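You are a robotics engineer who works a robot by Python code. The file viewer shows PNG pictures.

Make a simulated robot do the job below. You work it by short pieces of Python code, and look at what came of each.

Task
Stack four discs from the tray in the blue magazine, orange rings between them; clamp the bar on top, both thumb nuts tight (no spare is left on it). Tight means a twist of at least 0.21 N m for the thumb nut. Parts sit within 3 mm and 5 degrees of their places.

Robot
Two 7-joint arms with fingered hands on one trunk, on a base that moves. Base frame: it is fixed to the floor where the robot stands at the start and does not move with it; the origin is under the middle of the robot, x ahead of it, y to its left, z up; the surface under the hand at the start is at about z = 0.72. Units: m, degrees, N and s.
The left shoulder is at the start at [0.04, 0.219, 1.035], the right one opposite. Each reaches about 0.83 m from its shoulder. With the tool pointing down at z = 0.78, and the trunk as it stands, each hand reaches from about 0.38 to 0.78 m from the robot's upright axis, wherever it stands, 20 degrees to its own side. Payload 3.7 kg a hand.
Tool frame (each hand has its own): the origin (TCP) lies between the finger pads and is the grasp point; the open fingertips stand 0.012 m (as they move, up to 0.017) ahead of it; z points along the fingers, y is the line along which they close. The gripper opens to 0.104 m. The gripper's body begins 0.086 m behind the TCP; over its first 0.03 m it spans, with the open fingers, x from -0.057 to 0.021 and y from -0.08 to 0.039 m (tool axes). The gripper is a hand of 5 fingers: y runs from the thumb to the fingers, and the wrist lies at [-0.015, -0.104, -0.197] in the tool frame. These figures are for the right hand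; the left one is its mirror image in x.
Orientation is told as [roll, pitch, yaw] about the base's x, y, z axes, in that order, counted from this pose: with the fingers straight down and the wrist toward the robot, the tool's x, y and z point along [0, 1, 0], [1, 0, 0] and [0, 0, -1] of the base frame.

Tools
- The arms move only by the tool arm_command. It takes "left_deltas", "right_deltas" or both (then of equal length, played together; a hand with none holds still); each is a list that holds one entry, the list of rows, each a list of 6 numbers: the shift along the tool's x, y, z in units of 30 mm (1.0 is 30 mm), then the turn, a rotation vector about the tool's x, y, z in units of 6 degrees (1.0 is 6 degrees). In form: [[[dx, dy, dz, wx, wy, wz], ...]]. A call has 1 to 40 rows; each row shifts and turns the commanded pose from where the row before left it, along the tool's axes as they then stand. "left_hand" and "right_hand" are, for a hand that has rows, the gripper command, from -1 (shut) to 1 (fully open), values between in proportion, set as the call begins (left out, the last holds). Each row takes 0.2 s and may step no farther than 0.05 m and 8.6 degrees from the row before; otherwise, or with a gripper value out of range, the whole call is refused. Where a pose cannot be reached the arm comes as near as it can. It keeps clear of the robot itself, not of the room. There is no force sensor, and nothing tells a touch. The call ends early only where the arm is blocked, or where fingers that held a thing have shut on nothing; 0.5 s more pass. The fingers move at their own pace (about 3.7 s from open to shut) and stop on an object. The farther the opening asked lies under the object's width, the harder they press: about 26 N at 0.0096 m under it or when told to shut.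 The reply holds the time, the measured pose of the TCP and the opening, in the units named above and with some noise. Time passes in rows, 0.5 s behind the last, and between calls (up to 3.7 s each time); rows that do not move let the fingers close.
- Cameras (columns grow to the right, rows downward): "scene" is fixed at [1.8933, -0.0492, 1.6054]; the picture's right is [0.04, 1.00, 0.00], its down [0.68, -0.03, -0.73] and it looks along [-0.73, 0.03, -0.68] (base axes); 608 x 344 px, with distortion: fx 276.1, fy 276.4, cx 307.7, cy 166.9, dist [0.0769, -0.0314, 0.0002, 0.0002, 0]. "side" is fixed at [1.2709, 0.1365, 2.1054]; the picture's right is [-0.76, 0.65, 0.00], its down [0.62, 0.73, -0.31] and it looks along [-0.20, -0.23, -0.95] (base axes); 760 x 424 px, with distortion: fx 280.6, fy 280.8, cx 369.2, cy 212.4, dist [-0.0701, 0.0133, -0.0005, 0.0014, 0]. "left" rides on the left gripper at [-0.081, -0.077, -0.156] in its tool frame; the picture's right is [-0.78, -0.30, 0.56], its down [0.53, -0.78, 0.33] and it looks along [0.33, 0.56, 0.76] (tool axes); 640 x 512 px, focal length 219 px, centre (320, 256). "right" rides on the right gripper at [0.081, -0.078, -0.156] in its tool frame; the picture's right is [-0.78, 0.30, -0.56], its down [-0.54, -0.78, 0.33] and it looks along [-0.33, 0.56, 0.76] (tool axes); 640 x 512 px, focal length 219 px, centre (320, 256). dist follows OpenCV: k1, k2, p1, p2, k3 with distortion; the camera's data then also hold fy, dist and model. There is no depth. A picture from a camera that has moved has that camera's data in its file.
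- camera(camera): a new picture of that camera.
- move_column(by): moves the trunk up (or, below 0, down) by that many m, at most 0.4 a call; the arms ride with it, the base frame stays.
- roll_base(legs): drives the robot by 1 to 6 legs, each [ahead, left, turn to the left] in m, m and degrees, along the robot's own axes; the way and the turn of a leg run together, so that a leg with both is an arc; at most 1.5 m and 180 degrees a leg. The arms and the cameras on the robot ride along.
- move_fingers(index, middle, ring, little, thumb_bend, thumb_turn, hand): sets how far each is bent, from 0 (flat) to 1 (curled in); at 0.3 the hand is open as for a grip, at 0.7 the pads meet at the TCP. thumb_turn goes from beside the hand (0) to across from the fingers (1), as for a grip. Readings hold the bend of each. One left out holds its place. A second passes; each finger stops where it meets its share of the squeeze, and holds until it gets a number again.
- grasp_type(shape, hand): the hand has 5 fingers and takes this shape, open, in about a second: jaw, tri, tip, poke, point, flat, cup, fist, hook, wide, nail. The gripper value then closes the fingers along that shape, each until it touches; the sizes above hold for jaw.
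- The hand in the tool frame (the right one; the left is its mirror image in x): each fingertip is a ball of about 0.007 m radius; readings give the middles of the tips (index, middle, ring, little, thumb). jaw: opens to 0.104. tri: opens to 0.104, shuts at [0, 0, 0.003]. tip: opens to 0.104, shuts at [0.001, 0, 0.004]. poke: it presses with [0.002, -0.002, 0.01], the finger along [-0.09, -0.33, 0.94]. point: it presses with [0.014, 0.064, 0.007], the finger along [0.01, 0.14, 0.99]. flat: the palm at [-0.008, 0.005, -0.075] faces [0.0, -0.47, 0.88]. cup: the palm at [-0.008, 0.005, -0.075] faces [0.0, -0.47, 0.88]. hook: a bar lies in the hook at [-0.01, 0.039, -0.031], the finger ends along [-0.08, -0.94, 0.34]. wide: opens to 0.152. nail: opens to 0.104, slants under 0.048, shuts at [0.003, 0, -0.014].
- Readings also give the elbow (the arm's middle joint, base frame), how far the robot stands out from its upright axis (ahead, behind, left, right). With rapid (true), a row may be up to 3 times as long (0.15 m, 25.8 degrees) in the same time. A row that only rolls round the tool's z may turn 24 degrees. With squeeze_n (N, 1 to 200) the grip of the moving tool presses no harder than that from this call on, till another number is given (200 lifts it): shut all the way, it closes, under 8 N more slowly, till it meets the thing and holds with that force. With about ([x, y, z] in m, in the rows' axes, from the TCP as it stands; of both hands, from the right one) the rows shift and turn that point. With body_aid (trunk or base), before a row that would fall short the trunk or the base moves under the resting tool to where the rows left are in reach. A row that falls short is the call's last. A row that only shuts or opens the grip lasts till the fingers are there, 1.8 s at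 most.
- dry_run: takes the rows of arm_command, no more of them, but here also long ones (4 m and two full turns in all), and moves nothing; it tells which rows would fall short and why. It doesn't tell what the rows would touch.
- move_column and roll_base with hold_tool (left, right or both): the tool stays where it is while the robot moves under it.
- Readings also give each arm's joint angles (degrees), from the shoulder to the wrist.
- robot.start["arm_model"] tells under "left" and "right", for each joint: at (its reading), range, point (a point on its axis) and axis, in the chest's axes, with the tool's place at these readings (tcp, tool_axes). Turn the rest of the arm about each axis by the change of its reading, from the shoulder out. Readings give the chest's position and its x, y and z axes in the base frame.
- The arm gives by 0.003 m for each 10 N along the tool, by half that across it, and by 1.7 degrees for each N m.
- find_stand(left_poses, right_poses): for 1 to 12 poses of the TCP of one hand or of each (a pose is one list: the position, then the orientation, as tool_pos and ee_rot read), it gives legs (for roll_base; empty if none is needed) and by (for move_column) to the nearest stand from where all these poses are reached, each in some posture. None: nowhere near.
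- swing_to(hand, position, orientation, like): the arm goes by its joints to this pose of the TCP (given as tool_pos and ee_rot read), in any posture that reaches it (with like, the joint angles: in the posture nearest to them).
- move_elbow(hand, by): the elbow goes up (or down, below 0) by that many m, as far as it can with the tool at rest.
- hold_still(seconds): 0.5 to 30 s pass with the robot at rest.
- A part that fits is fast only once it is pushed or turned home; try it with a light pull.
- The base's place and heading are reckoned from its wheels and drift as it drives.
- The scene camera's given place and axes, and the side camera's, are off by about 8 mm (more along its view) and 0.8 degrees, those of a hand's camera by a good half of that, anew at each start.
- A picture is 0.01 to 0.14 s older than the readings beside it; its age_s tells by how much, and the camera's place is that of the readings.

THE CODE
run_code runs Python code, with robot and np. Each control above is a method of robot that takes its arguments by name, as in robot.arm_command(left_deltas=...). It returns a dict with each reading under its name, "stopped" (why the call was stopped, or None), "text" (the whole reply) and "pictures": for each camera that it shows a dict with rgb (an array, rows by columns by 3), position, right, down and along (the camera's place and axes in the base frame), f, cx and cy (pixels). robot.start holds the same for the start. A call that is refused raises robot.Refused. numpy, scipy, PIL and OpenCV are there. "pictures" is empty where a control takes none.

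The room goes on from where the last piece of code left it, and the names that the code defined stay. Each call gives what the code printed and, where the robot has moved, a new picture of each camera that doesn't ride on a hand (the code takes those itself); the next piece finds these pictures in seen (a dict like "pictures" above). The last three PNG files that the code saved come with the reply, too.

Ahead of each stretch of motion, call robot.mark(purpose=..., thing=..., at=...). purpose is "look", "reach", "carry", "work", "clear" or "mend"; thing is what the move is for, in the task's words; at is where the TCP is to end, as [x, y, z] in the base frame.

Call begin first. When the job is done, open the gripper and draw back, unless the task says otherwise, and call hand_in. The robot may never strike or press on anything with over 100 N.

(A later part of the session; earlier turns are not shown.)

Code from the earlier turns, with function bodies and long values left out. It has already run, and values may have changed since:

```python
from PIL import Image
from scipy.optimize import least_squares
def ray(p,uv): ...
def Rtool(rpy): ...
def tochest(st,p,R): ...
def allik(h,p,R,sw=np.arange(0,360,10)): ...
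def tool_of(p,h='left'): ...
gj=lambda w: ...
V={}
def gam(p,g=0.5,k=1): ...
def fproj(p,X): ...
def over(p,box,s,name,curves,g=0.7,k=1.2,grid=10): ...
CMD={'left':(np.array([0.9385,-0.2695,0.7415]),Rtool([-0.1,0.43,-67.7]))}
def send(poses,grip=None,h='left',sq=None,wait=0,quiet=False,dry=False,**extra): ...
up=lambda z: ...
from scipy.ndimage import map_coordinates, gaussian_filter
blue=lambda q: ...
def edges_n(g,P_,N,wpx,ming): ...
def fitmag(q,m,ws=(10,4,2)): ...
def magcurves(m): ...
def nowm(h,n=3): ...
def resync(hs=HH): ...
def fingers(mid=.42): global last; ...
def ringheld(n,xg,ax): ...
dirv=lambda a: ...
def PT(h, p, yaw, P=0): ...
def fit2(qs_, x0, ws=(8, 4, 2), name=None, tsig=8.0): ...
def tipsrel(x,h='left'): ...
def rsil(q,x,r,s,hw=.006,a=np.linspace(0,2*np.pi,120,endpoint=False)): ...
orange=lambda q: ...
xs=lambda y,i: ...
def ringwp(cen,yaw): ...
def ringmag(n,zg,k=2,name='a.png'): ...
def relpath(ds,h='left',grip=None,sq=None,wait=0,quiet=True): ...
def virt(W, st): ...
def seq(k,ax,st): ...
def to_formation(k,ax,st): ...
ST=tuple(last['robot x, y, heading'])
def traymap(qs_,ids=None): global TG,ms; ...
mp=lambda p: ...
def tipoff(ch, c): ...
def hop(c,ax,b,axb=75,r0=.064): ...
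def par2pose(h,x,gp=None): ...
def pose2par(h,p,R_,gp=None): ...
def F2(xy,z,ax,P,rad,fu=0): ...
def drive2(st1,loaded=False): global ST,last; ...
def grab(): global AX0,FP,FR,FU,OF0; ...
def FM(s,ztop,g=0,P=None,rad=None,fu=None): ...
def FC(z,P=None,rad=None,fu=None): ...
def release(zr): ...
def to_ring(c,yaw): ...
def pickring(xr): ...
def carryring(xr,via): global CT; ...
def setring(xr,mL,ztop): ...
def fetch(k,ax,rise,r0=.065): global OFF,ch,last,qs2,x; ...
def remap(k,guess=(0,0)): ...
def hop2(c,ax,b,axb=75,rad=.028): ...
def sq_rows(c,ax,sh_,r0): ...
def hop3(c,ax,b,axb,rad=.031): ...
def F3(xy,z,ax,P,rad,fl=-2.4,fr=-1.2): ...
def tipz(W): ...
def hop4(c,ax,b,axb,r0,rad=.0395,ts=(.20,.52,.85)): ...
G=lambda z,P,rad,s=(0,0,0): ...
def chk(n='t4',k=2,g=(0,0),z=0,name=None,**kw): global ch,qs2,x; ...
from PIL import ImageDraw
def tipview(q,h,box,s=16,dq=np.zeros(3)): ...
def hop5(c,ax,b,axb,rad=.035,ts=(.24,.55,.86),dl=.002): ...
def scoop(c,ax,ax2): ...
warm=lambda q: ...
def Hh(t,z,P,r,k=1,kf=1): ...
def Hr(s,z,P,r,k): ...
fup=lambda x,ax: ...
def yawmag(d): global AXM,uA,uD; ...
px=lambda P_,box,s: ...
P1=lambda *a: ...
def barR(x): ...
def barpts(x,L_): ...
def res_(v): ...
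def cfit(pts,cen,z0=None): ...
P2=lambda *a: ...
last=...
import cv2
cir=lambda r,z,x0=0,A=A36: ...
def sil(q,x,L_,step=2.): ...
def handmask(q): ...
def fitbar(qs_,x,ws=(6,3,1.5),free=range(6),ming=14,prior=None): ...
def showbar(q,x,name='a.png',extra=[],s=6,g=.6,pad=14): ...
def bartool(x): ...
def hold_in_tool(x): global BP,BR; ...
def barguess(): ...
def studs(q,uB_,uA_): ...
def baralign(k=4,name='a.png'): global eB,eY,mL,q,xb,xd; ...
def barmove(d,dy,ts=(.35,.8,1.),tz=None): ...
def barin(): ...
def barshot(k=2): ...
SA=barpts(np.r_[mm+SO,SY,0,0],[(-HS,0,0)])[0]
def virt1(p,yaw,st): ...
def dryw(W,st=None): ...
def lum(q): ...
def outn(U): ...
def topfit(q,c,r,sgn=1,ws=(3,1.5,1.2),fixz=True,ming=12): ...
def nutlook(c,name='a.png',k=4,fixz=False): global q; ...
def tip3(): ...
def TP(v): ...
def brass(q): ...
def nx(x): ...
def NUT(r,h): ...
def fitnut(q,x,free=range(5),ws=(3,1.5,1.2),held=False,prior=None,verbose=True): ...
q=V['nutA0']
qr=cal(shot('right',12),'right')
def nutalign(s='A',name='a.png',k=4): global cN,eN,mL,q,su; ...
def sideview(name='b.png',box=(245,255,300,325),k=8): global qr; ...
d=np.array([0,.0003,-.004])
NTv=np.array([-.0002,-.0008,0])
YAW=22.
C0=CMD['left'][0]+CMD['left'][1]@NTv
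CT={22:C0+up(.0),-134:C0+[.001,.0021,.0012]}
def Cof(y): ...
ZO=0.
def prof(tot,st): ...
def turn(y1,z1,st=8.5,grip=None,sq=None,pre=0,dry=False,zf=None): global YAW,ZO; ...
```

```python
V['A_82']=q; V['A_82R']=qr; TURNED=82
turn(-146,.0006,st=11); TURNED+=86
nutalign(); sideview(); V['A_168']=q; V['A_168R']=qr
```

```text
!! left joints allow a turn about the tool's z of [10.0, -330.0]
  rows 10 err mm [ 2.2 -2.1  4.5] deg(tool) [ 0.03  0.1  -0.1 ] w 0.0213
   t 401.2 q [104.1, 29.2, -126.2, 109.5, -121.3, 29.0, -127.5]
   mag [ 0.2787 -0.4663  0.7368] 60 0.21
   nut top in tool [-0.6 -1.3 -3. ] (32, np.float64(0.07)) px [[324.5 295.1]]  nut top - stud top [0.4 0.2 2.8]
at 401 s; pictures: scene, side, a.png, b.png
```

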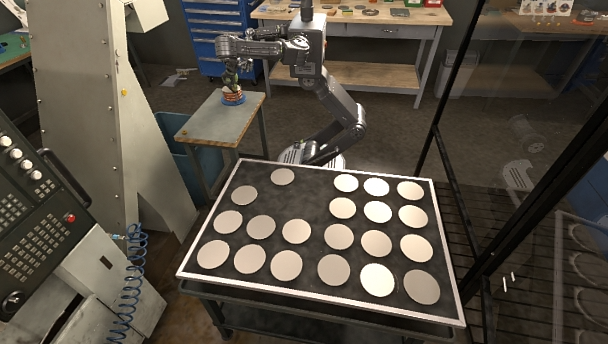

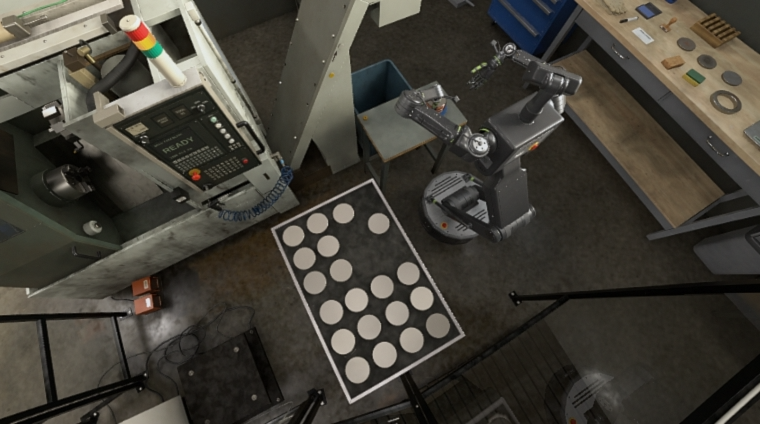

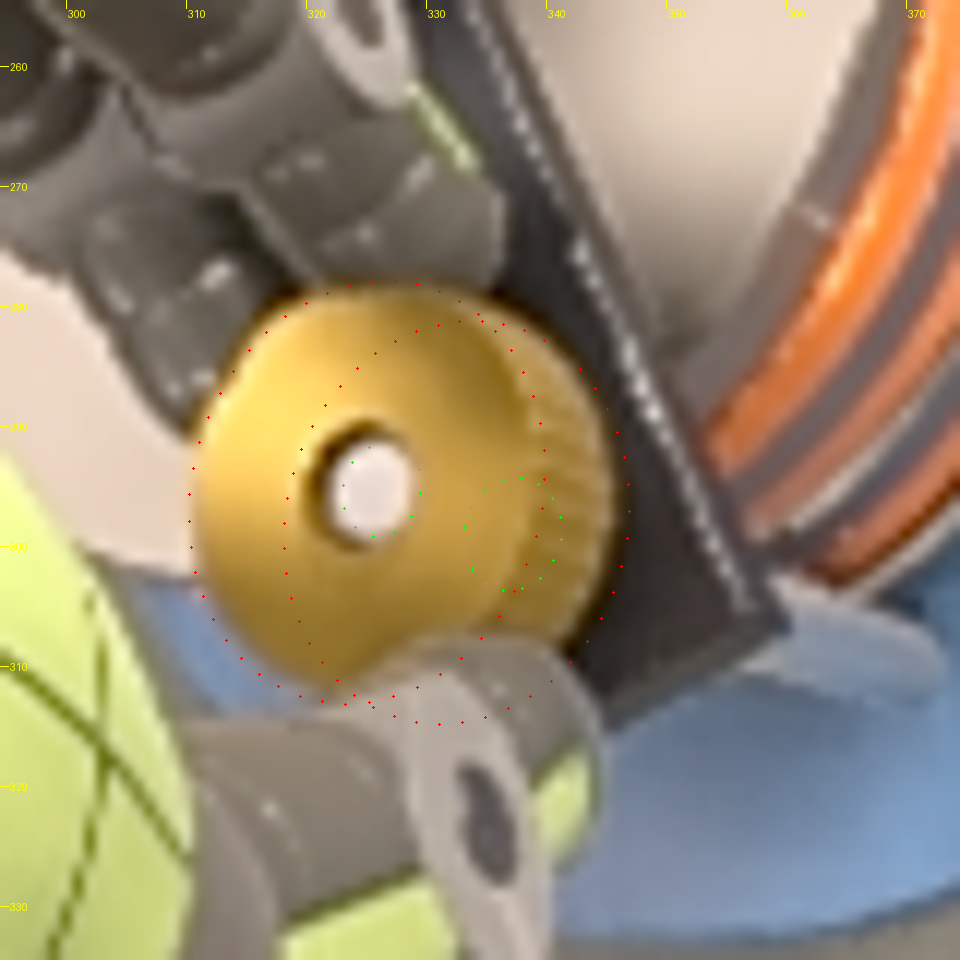

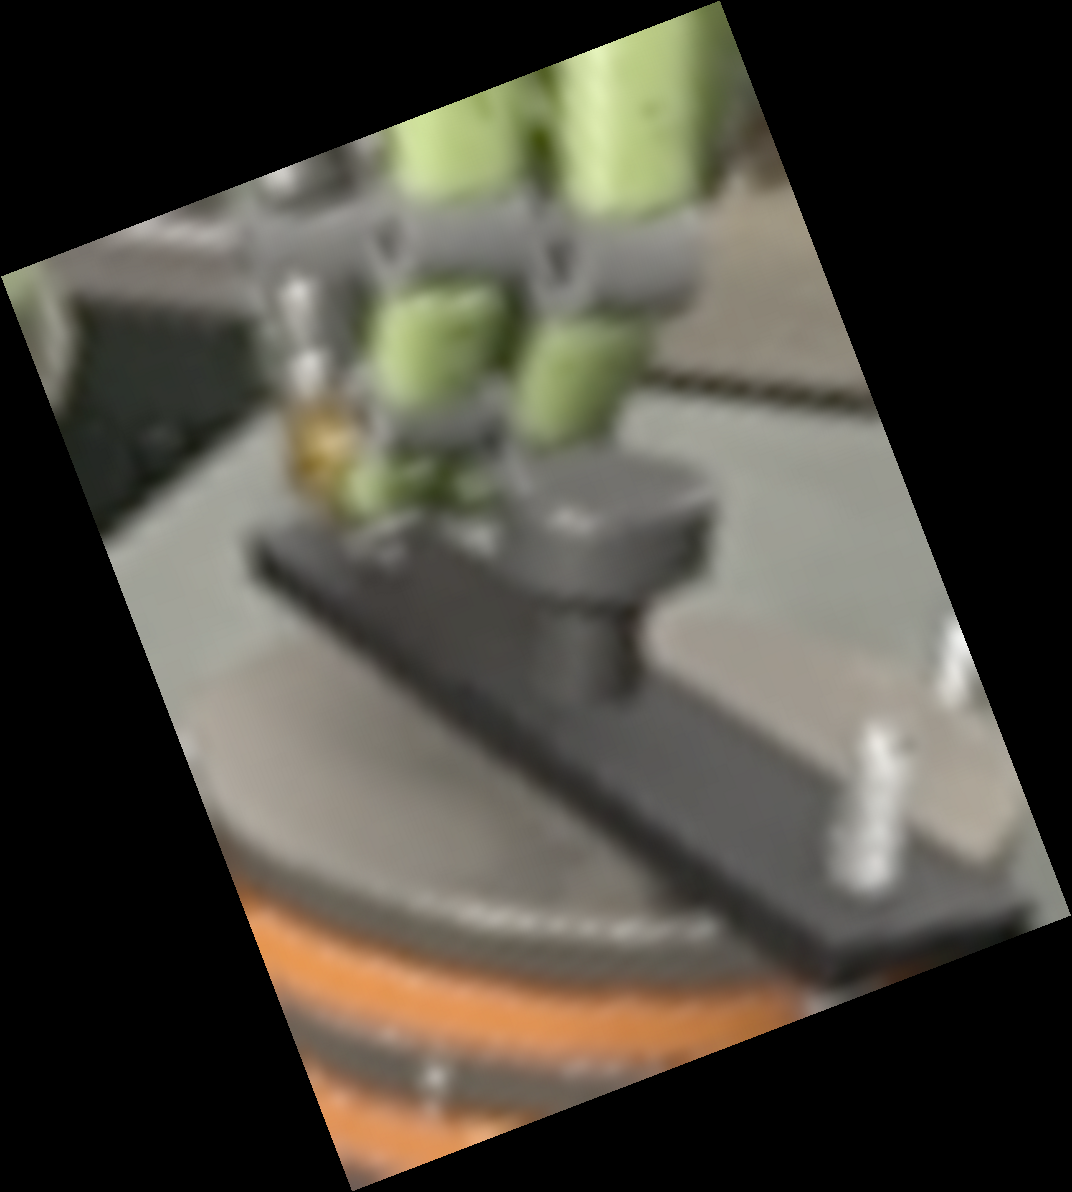

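```python
print(dryw([np.r_[Cof(y),y] for y in np.r_[np.arange(-130,171,15),np.arange(155,-116,-15)]])['text'][:400])
for y in range(-120,181,20):
    S_=allik('left',*tochest((*ST,1.117),Cof(y),Rtool([0,0,y])),np.arange(0,360,4)); S_=S_[(S_[:,5]>0)&(S_[:,4]<0)&(S_[:,2]<-20)]
    b=S_[S_[:,7].argmax()]; print(y,len(S_),b[:8].round(0),b[8:].round(2),'elbow z range',S_[:,10].min().round(2),S_[:,10].max().round(2))
```

```text
every row is in reach
left fingertips at the last pose, as now bent (base frame): [[0.313, -0.443, 0.821], [0.327, -0.45, 0.821], [0.351, -0.439, 0.89], [0.362, -0.444, 0.895], [0.334, -0.416, 0.822]]
-120 30 [  96.   26. -116.  113. -136.   55.  -96.   28.] [0.33 0.34 0.02] elbow z range -0.26 0.14
-100 26 [  96.   20. -117.  112. -134.   70.  -75.   30.] [0.34 0.31 0.03] elbow z range -0.2 0.15
-80 26 [  96.   13. -116.  108. -126.   82.  -59.   31.] [0.35 0.27 0.02] elbow z range -0.19 0.15
-60 22 [ 100.    5. -120.  101. -112.   86.  -42.   27.] [0.35 0.23 0.05] elbow z range -0.11 0.15
-40 20 [ 100.   -1. -121.   91. -100.   90.  -31.   22.] [0.35 0.2  0.05] elbow z range -0.07 0.13
-20 17 [  99.   -5. -122.   81.  -88.   95.  -21.   18.] [0.35 0.17 0.04] elbow z range -0.04 0.11
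0 16 [  98.   -8. -123.   69.  -77.   98.  -12.   15.] [0.35 0.16 0.03] elbow z range -0.04 0.09
20 14 [  96.  -10. -124.   59.  -67.  101.   -2.   13.] [0.35 0.15 0.02] elbow z range -0.03 0.06
40 14 [  94.  -10. -125.   51.  -56.  102.   10.   13.] [0.35 0.15 0.01] elbow z range -0.04 0.04
60 16 [  93.   -9. -127.   46.  -45.  101.   22.   14.] [0.35 0.16 0.01] elbow z range -0.06 0.03
80 19 [  94.   -4. -127.   47.  -37.   95.   37.   19.] [0.35 0.18 0.01] elbow z range -0.08 0.03
100 24 [  91.    4. -117.   53.  -40.   89.   56.   26.] [ 0.36  0.22 -0.  ] elbow z range -0.12 0.05
120 29 [  88.   13. -108.   63.  -45.   79.   76.   36.] [ 0.35  0.27 -0.02] elbow z range -0.17 0.06
140 32 [ 83.  22. -98.  74. -56.  69.  99.  45.] [ 0.34  0.32 -0.04] elbow z range -0.21 0.08
160 32 [ 82.  28. -96.  85. -65.  56. 122.  50.] [ 0.32  0.35 -0.04] elbow z range -0.23 0.09
180 32 [  96.   29. -117.   95.  -65.   32.  145.   27.] [0.32 0.36 0.02] elbow z range -0.25 0.1
at 401 s; pictures: scene, side
```

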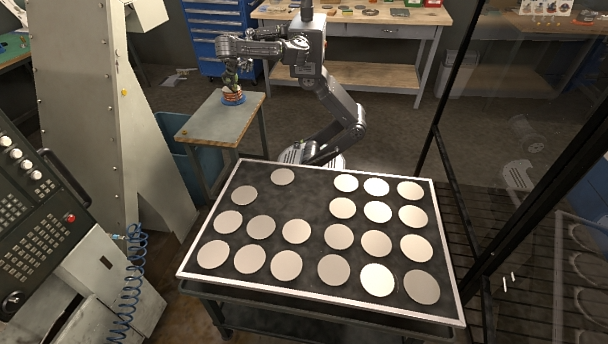

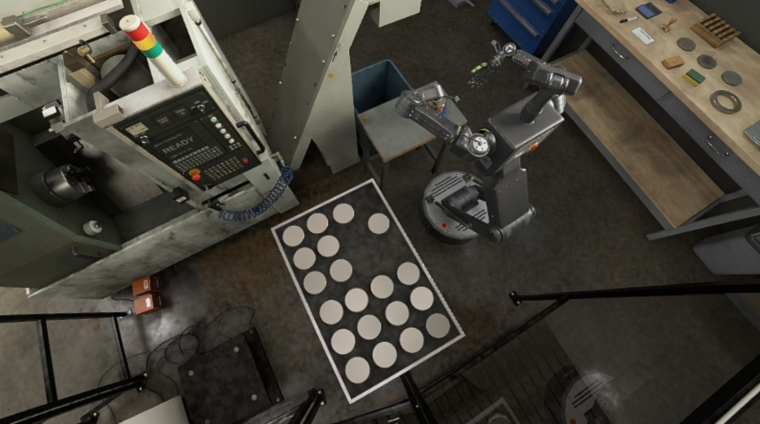

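```python
NTv=np.array([-.0004,-.001,0]); CT[226]=CT[-134].copy(); CT[110]=CT[22]+[.0008,0,.0003]
def hold_at(z,grip,n=1,sq=None,d=(0,0,0)):
    global ZO
    R_=Rtool([0,0,YAW]); ZO=z; return send([(Cof(YAW)+up(z)-R_@NTv,R_)]*n,grip=grip,sq=sq,quiet=True)
def back(y1,z1,st=14,w=.031): return turn(y1,z1,st=st,grip=gj(w),pre=3,zf=lambda t:min(1,12*t))
back(165,.004)
NZ=-.002; nutalign(); sideview()
```

```text
!! left joints allow a turn about the tool's z of [320.0, -20.0]
  rows 27 err mm [ 0.7 -2.6  3.6] deg(tool) [-0.26 -0.27  0.16] w 0.0305
   t 407.6 q [81.7, 31.5, -94.8, 88.3, -67.8, 54.4, 128.0]
   mag [ 0.278  -0.4684  0.7354] 66 0.15
   nut top in tool [-1.5 -2.8 -2. ] (48, np.float64(0.07)) px [[326.6 296.6]]  nut top - stud top [1.3 0.6 5.3]
at 408 s; pictures: scene, side, a.png, b.png
```

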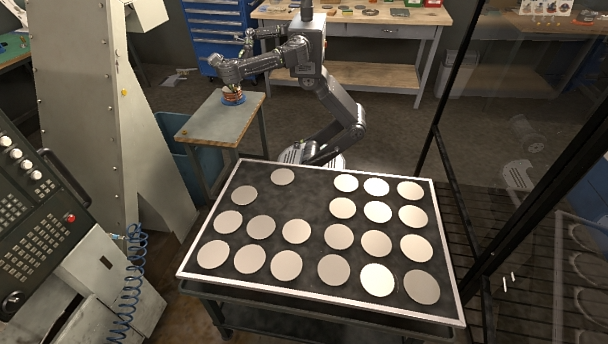

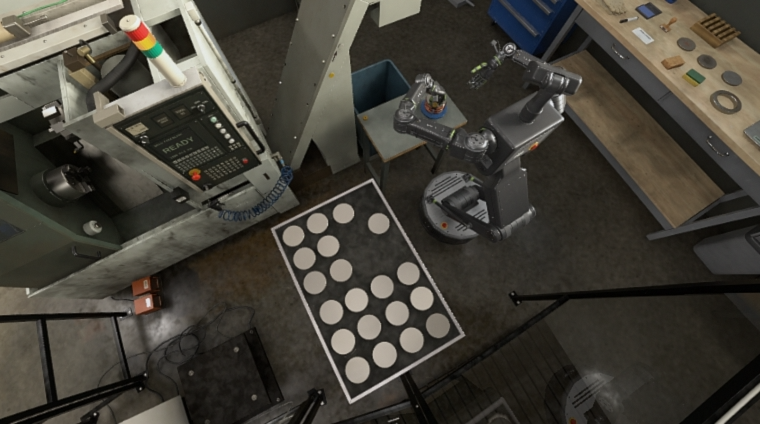

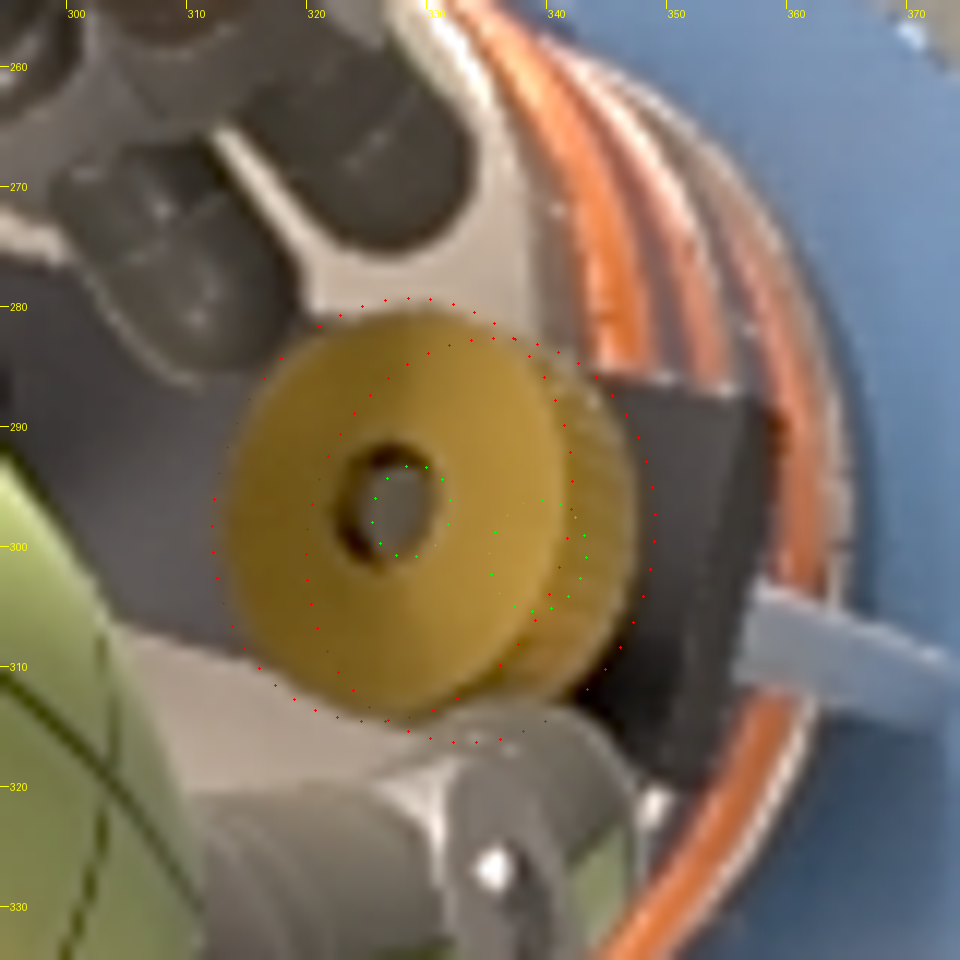

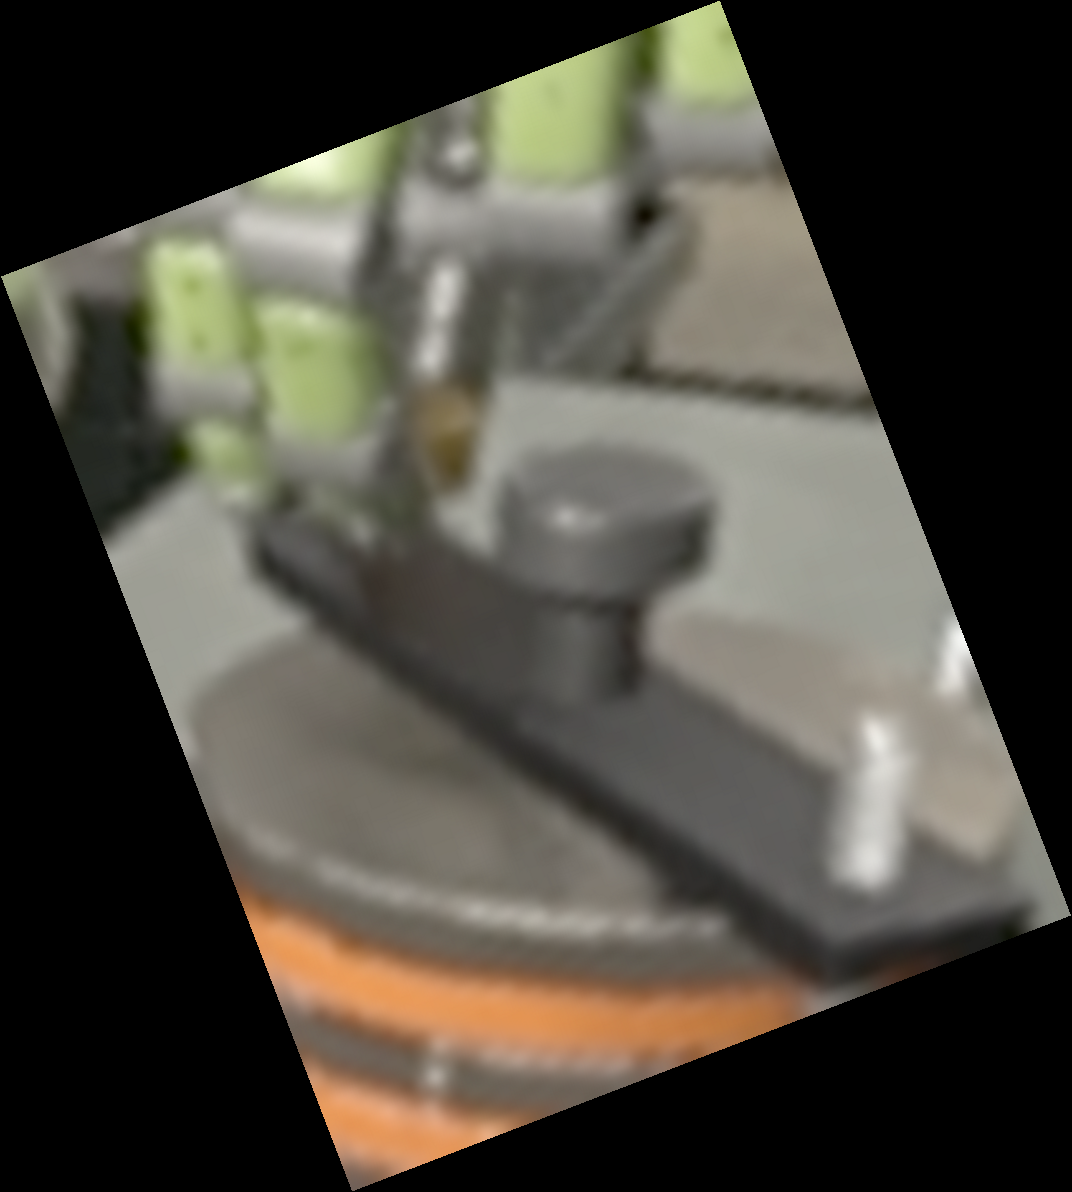

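```python
CT[165]=Cof(165); CT[165][2]=C0[2]-.0008; CT[110][2]=C0[2]-.0005; del CT[226]
def fwd(y1,z0,pitch=.0015,st=11,sq=None,pre=3):
    global YAW,ZO,TURNED
    R_=Rtool([0,0,YAW]); ps=[(Cof(YAW)+up(z0)-R_@NTv,R_)]*pre
    for t in prof(y1-YAW,st):
        y=YAW+(y1-YAW)*t; R_=Rtool([0,0,y]); z=z0+(y-YAW)/360*pitch; ps.append((Cof(y)+up(z)-R_@NTv,R_))
    TURNED+=YAW-y1; YAW,ZO=y1,z; r=send(ps,grip=-1,sq=sq,quiet=True); print('   t',r['time'],'turned',TURNED,'ZO',round(ZO,4),'q',r['left_joint angles'],np.array(r['left_fingertips'])[[0,1,4]].tolist()); return r
fwd(-120,.003)
nutalign(); sideview(); V['A_%d'%TURNED]=q; V['A_%dR'%TURNED]=qr
```

```text
!! left joints allow a turn about the tool's z of [30.0, -310.0]
  rows 31 err mm [ 2.3 -1.1  1. ] deg(tool) [-0.14  0.3   0.62] w 0.0186
   t 414.4 turned 453 ZO 0.0018 q [102.8, 25.6, -123.5, 114.6, -134.9, 50.3, -91.5] [[-0.0091, 0.0161, 0.005], [0.0072, 0.0153, 0.0039], [-0.0003, -0.0179, 0.0024]]
   mag [ 0.2777 -0.4656  0.7353] 60 0.19
   nut top in tool [-0.4 -0.1 -2. ] (40, np.float64(0.08)) px [[324.4 294.1]]  nut top - stud top [ 0.7 -1.1  1. ]
at 414 s; pictures: scene, side, a.png, b.png
```

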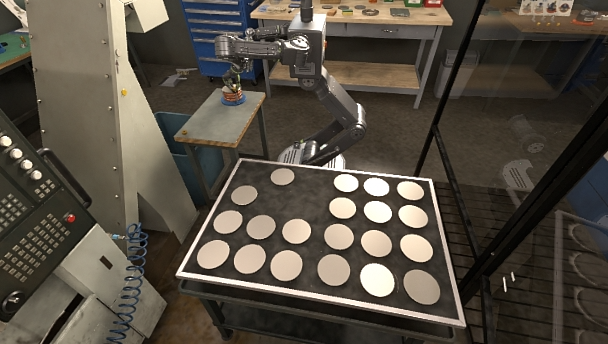

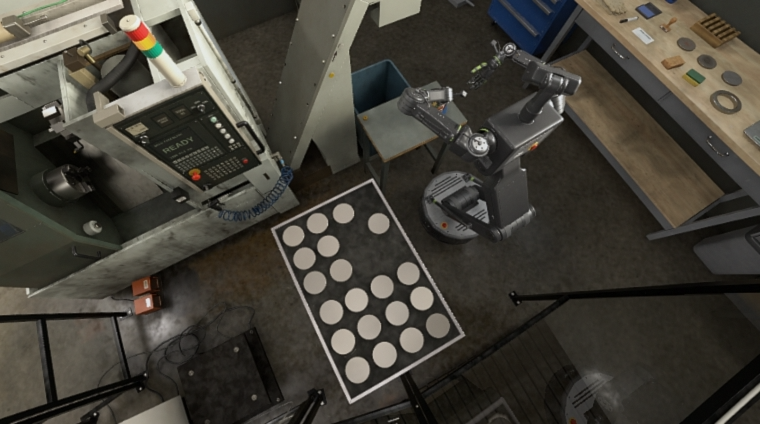

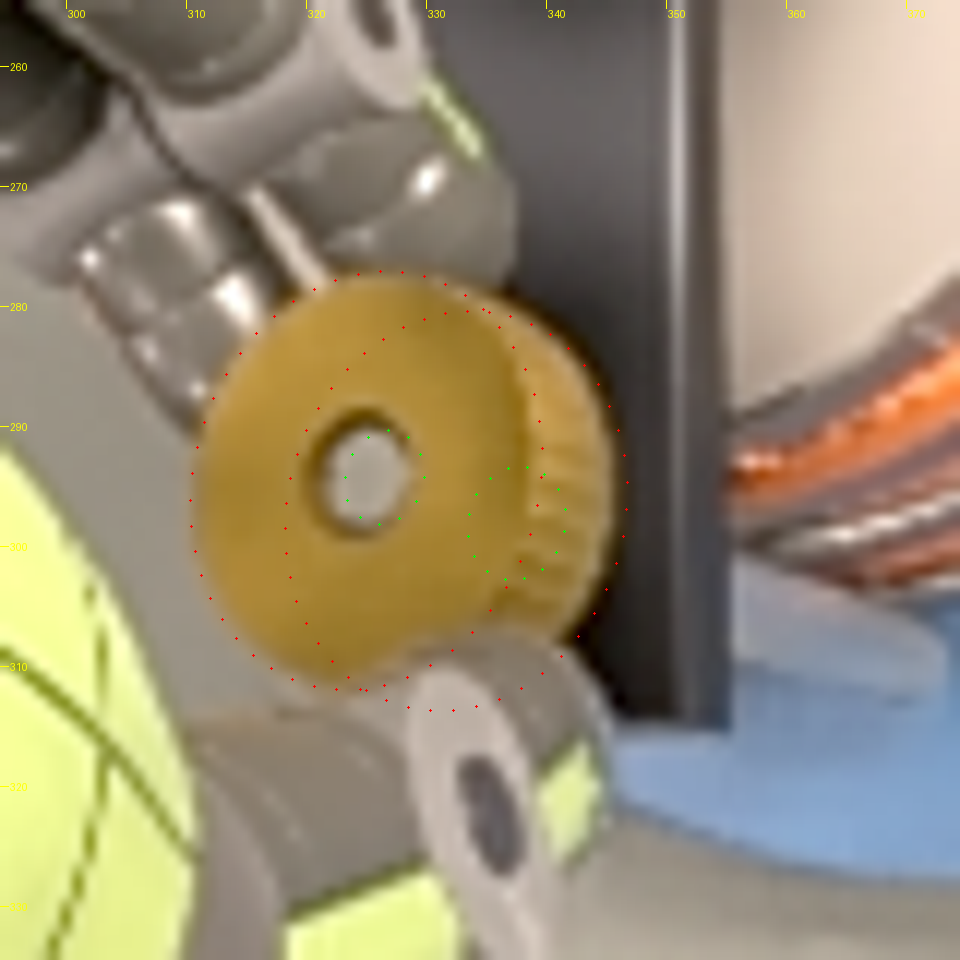

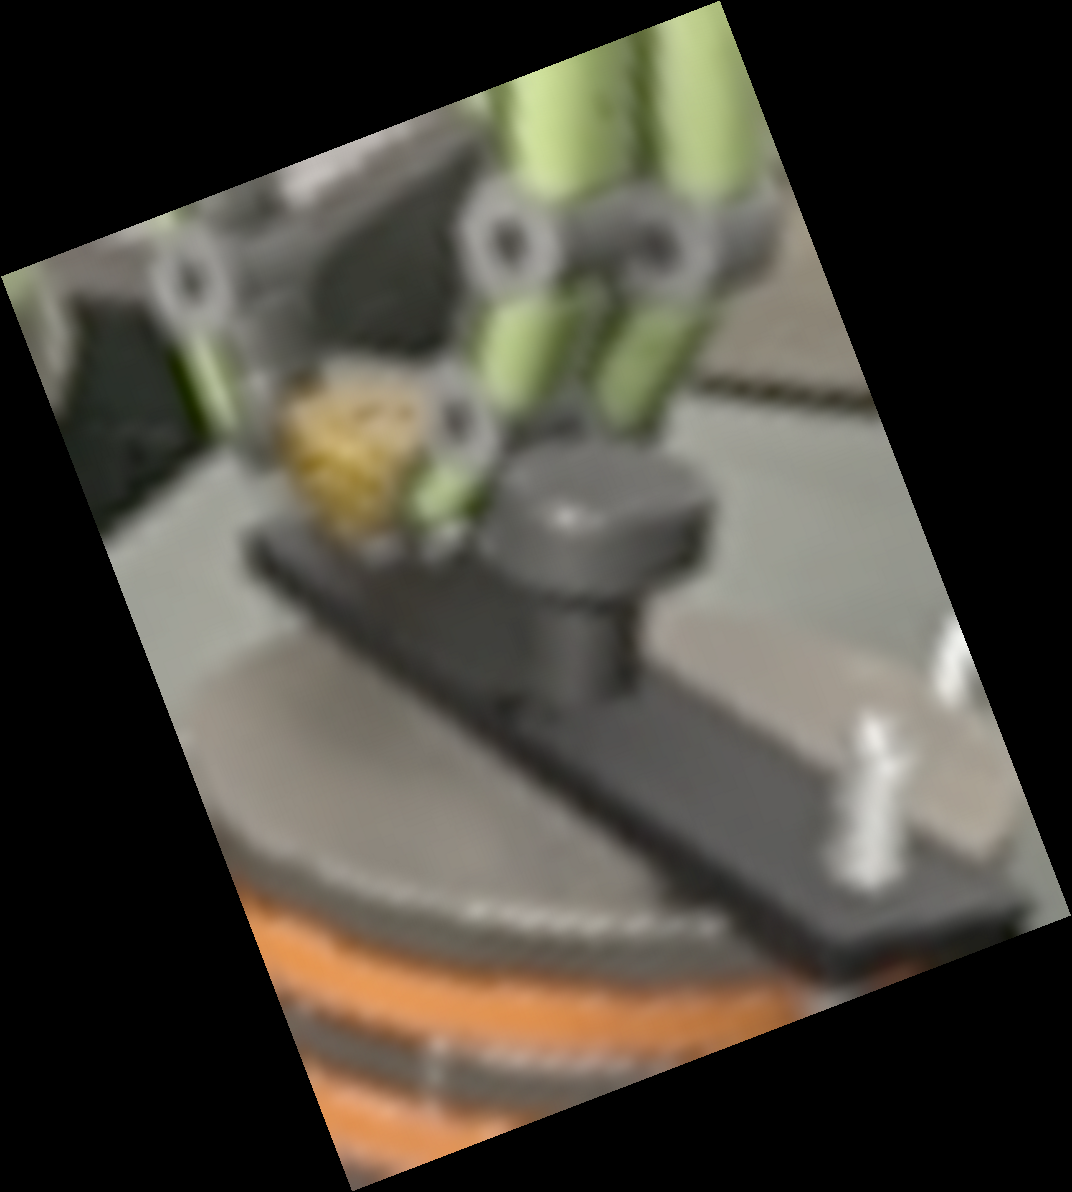

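```python
back(168,.0016,st=15)
nutalign(name='c.png')
fwd(-120,.0016,pitch=.0018,sq=9)
nutalign(); sideview(); V['A_%d'%TURNED]=q; V['A_%dR'%TURNED]=qr
```

```text
!! left joints allow a turn about the tool's z of [320.0, -20.0]
  rows 24 err mm [ 0.7 -2.7  3. ] deg(tool) [-0.04  0.03  0.4 ] w 0.031
   t 420.2 q [83.3, 31.9, -98.3, 89.6, -68.1, 50.4, 130.9]
   mag [ 0.2777 -0.4682  0.7362] 65 0.13
   nut top in tool [ 0.1 -0.9 -2. ] (42, np.float64(0.13)) px [[324.3 295.4]]  nut top - stud top [-0.6 -0.7 -0.1]
  !! left joints allow a turn about the tool's z of [30.0, -310.0]
  rows 31 err mm [ 2.1 -0.1  1.2] deg(tool) [0.07 0.03 0.21] w 0.0199
   t 427.9 turned 741 ZO 0.0002 q [100.4, 26.1, -122.1, 114.1, -136.0, 51.2, -92.0] [[-0.0093, 0.0174, 0.0039], [0.0083, 0.0172, 0.0034], [-0.0002, -0.0191, 0.0028]]
   mag [ 0.2779 -0.4647  0.7358] 60 0.18
   nut top in tool [ 0.5  0.5 -2. ] (48, np.float64(0.06)) px [[323.3 294. ]]  nut top - stud top [ 0.8 -2.  -1. ]
at 428 s; pictures: scene, side, c.png, a.png, b.png
```

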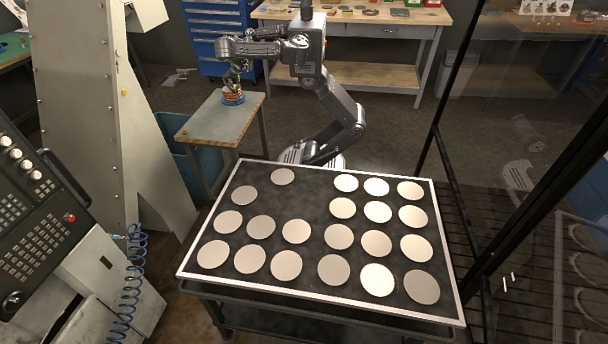

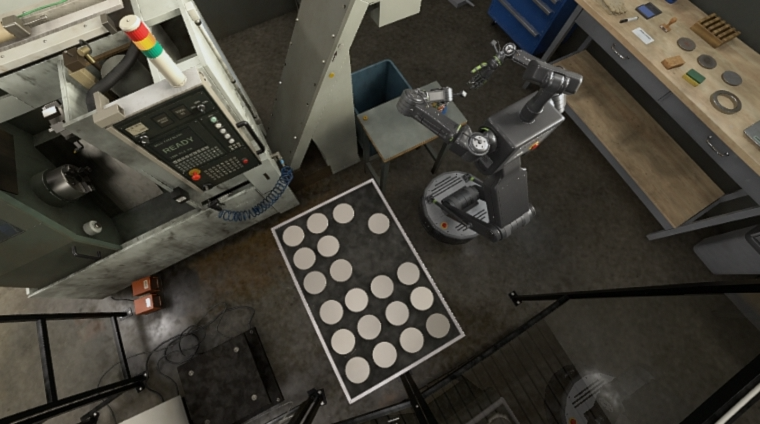

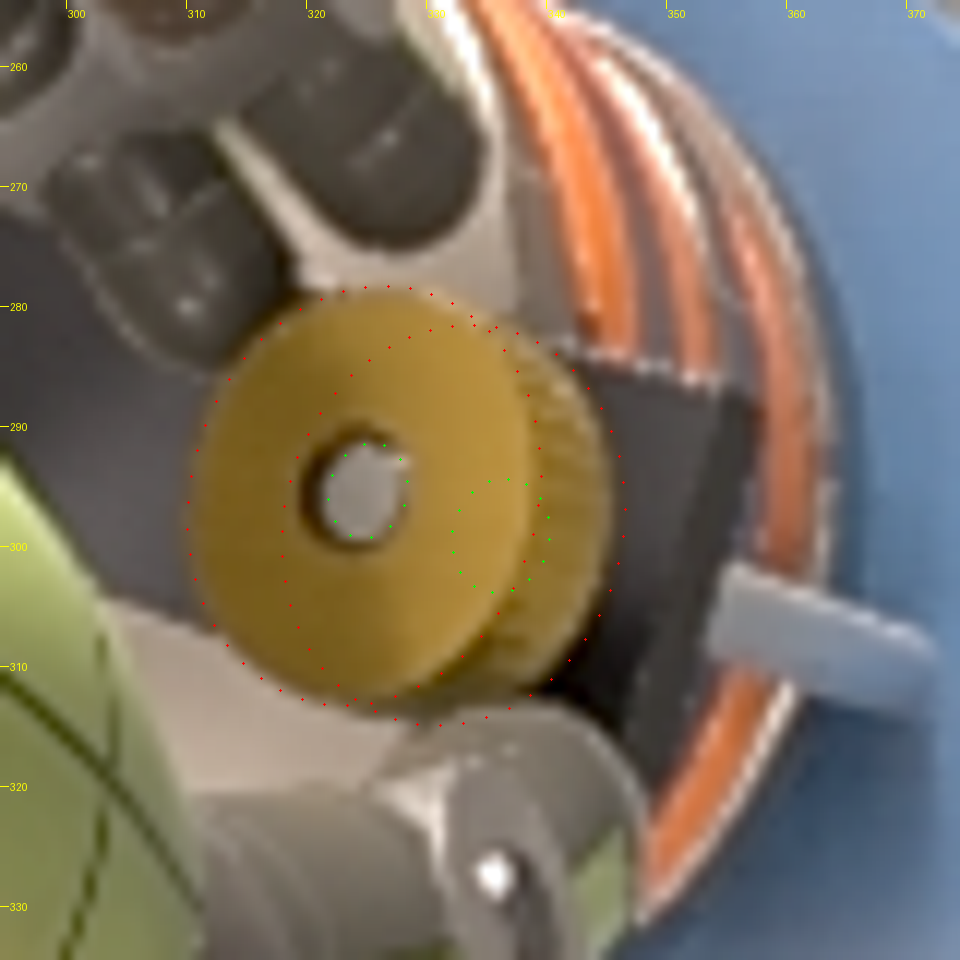

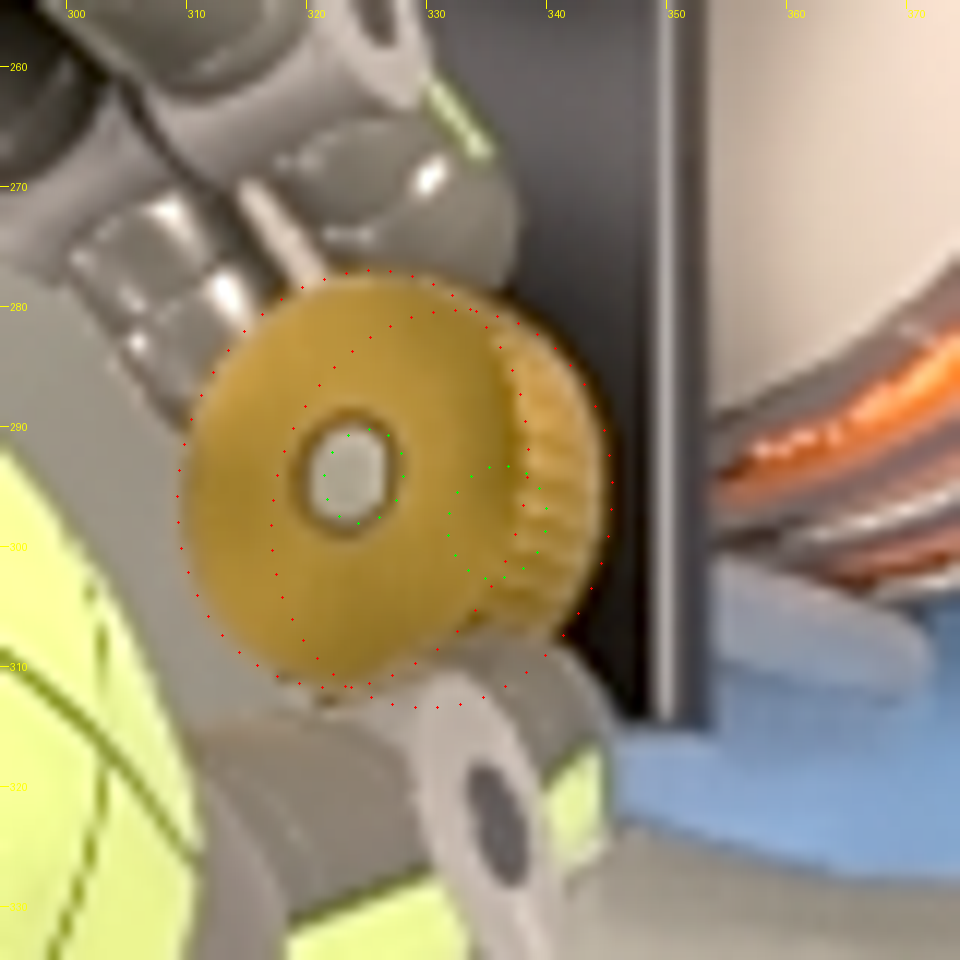

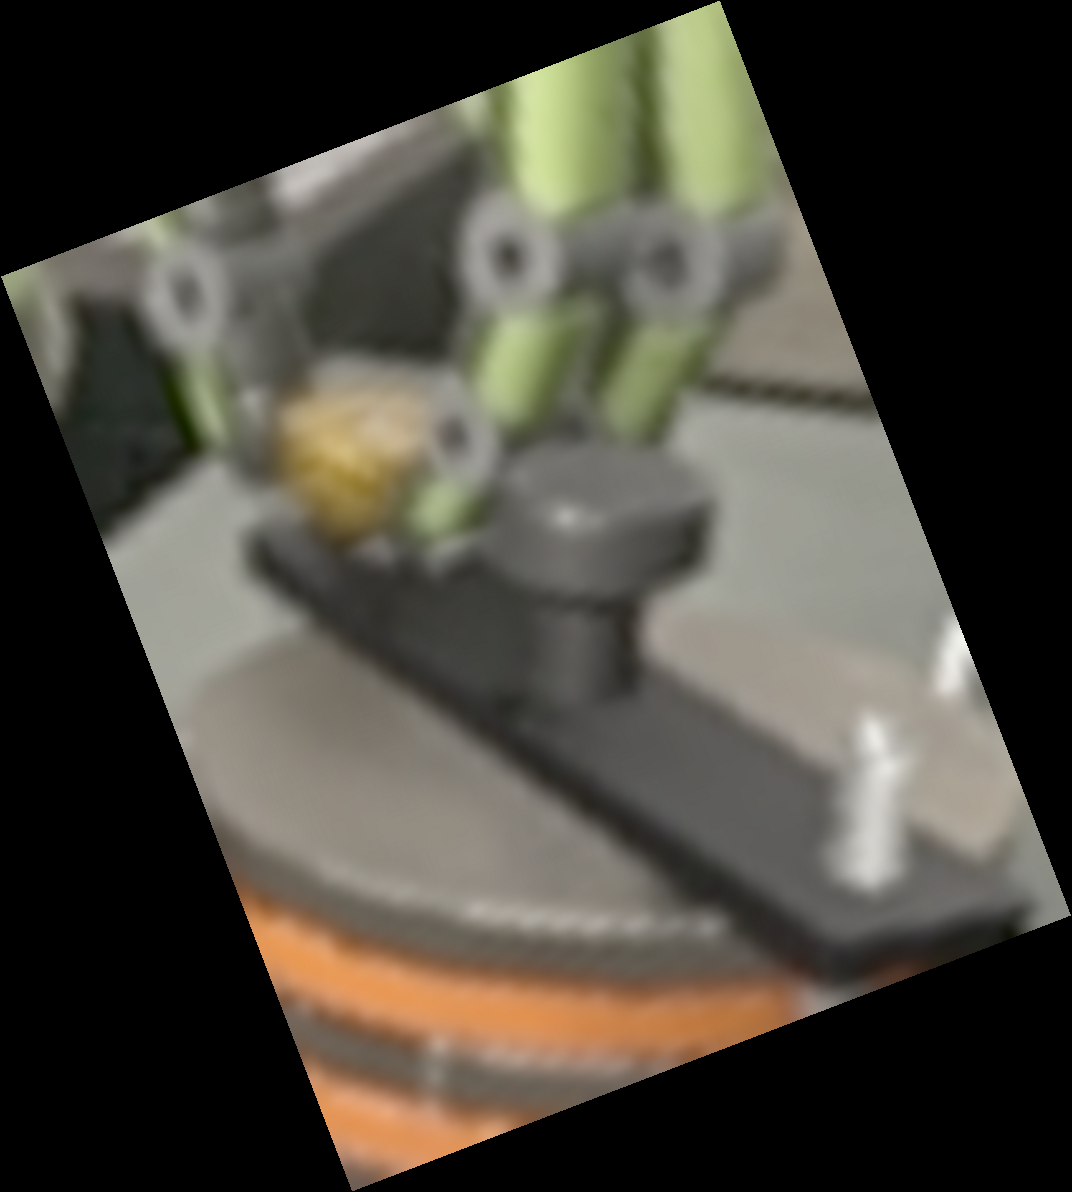

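```python
def blueish(q):
    a=q['rgb'].astype(float); return gaussian_filter(a[...,2],.4)
def circfit(q,g,c,r,ws=(2.5,1.5,1.),ming=10):
    x=np.r_[c,r]
    for w in ws:
        U=fproj(q,x[:3]+cir(x[3],0)); e=edges_n(g,U,outn(U),w,ming); k=e[:,0].astype(int); fr=[0,1,3]
        def f_(v):
            y=x.copy(); y[fr]=v; return ((fproj(q,y[:3]+cir(y[3],0))[k]-e[:,1:3])*e[:,3:5]).sum(1)
        s_=least_squares(f_,x[fr],x_scale=.001,loss='cauchy',f_scale=.3); x[fr]=s_.x
    return x,len(e),np.median(abs(s_.fun)).round(2)
def nutheight(q,s='A',name=None):
    p_,R_=tool_of(q,'left'); c0=p_+R_@[-.0004,-.001,-.002]
    xn=fitnut2(q,c0); st=circfit(q,blueish(q),xn[:3],.0031); 
    d=ray(q,fproj(q,st[0][:3]))[0]; dl=d[:2]/-d[2]; h=((xn[:2]-st[0][:2])@dl)/(dl@dl); lat=(xn[:2]-st[0][:2])-h*dl
    print('   nut top over stud top %.2f mm (side err %.2f) r %.2f stud r %.2f'%(h*1e3,np.linalg.norm(lat)*1e3,xn[5]*1e3,st[0][3]*1e3),st[1:],'nut px',fproj(q,xn[:3]).round(2))
    if name: over(q,(295,255,375,335),12,name,[(xn[:3]+NUT(*xn[5:7]),'red'),(st[0][:3]+cir(st[0][3],0)[::3],'lime')])
    return h,st[0][:3]
def fitnut2(q,c,ws=(3,1.5,1.2)):
    x=np.r_[c,0,0,.0136,.0100,.004]; free=[0,1,5]; g=brass(q); p_,R_=tool_of(q,'left')
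    for w in ws:
        P_,N,h=sil(q,nx(x),NUT(*x[5:7]),1.); e=edges_n(g,fproj(q,barpts(nx(x),P_)),N,w,22); Pn=P_[e[:,0].astype(int)]/[x[5],x[5],x[6]]
        v=Pn*[1,1,0]@R_; a=np.degrees(np.arctan2(v[:,0],v[:,1])); ok=(a<150)&(a>-120); e=e[ok]; Pn=Pn[ok]
        def f_(v):
            y=x.copy(); y[free]=v; return ((fproj(q,barpts(nx(y),Pn*[y[5],y[5],y[6]]))-e[:,1:3])*e[:,3:5]).sum(1)
        s_=least_squares(f_,x[free],x_scale=.001,loss='cauchy',f_scale=.3); x[free]=s_.x
    return x
for k in ('A_168','A_453','A_741'): nutheight(V[k],name='a.png')
def camrot(qa,qb):
    # turn of the camera between two pictures from the far background (rotation only), about the tool axes
    ga,gb=[cv2.cvtColor(gam(z,.6),cv2.COLOR_RGB2GRAY) for z in (qa,qb)]
    uu,vv=np.meshgrid(np.arange(640),np.arange(512)); pts=cv2.goodFeaturesToTrack(ga,900,.004,6); p2,ok,er=cv2.calcOpticalFlowPyrLK(ga,gb,pts,None,winSize=(17,17),maxLevel=2)
    return pts[ok[:,0]>0,0],p2[ok[:,0]>0,0]
a_,b_=camrot(V['A_453'],V['A_741']); im=Image.fromarray(gam(V['A_741'],.7)).resize((1280,1024)); d_=ImageDraw.Draw(im)
for u,v in zip(a_,b_): d_.line([tuple(u*2),tuple(u*2+(v-u)*10)],fill='red')
im.save('b.png')
```

```text
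nut top over stud top 4.66 mm (side err 0.59) r 14.02 stud r 3.25 (48, np.float64(0.06)) nut px [[322.76 293.67]]
   nut top over stud top 6.12 mm (side err 1.08) r 11.51 stud r 2.95 (28, np.float64(0.06)) nut px [[321.75 291.86]]
   nut top over stud top 4.73 mm (side err 0.78) r 11.70 stud r 3.19 (48, np.float64(0.05)) nut px [[320.8  292.12]]
at 428 s; pictures: a.png, b.png
```

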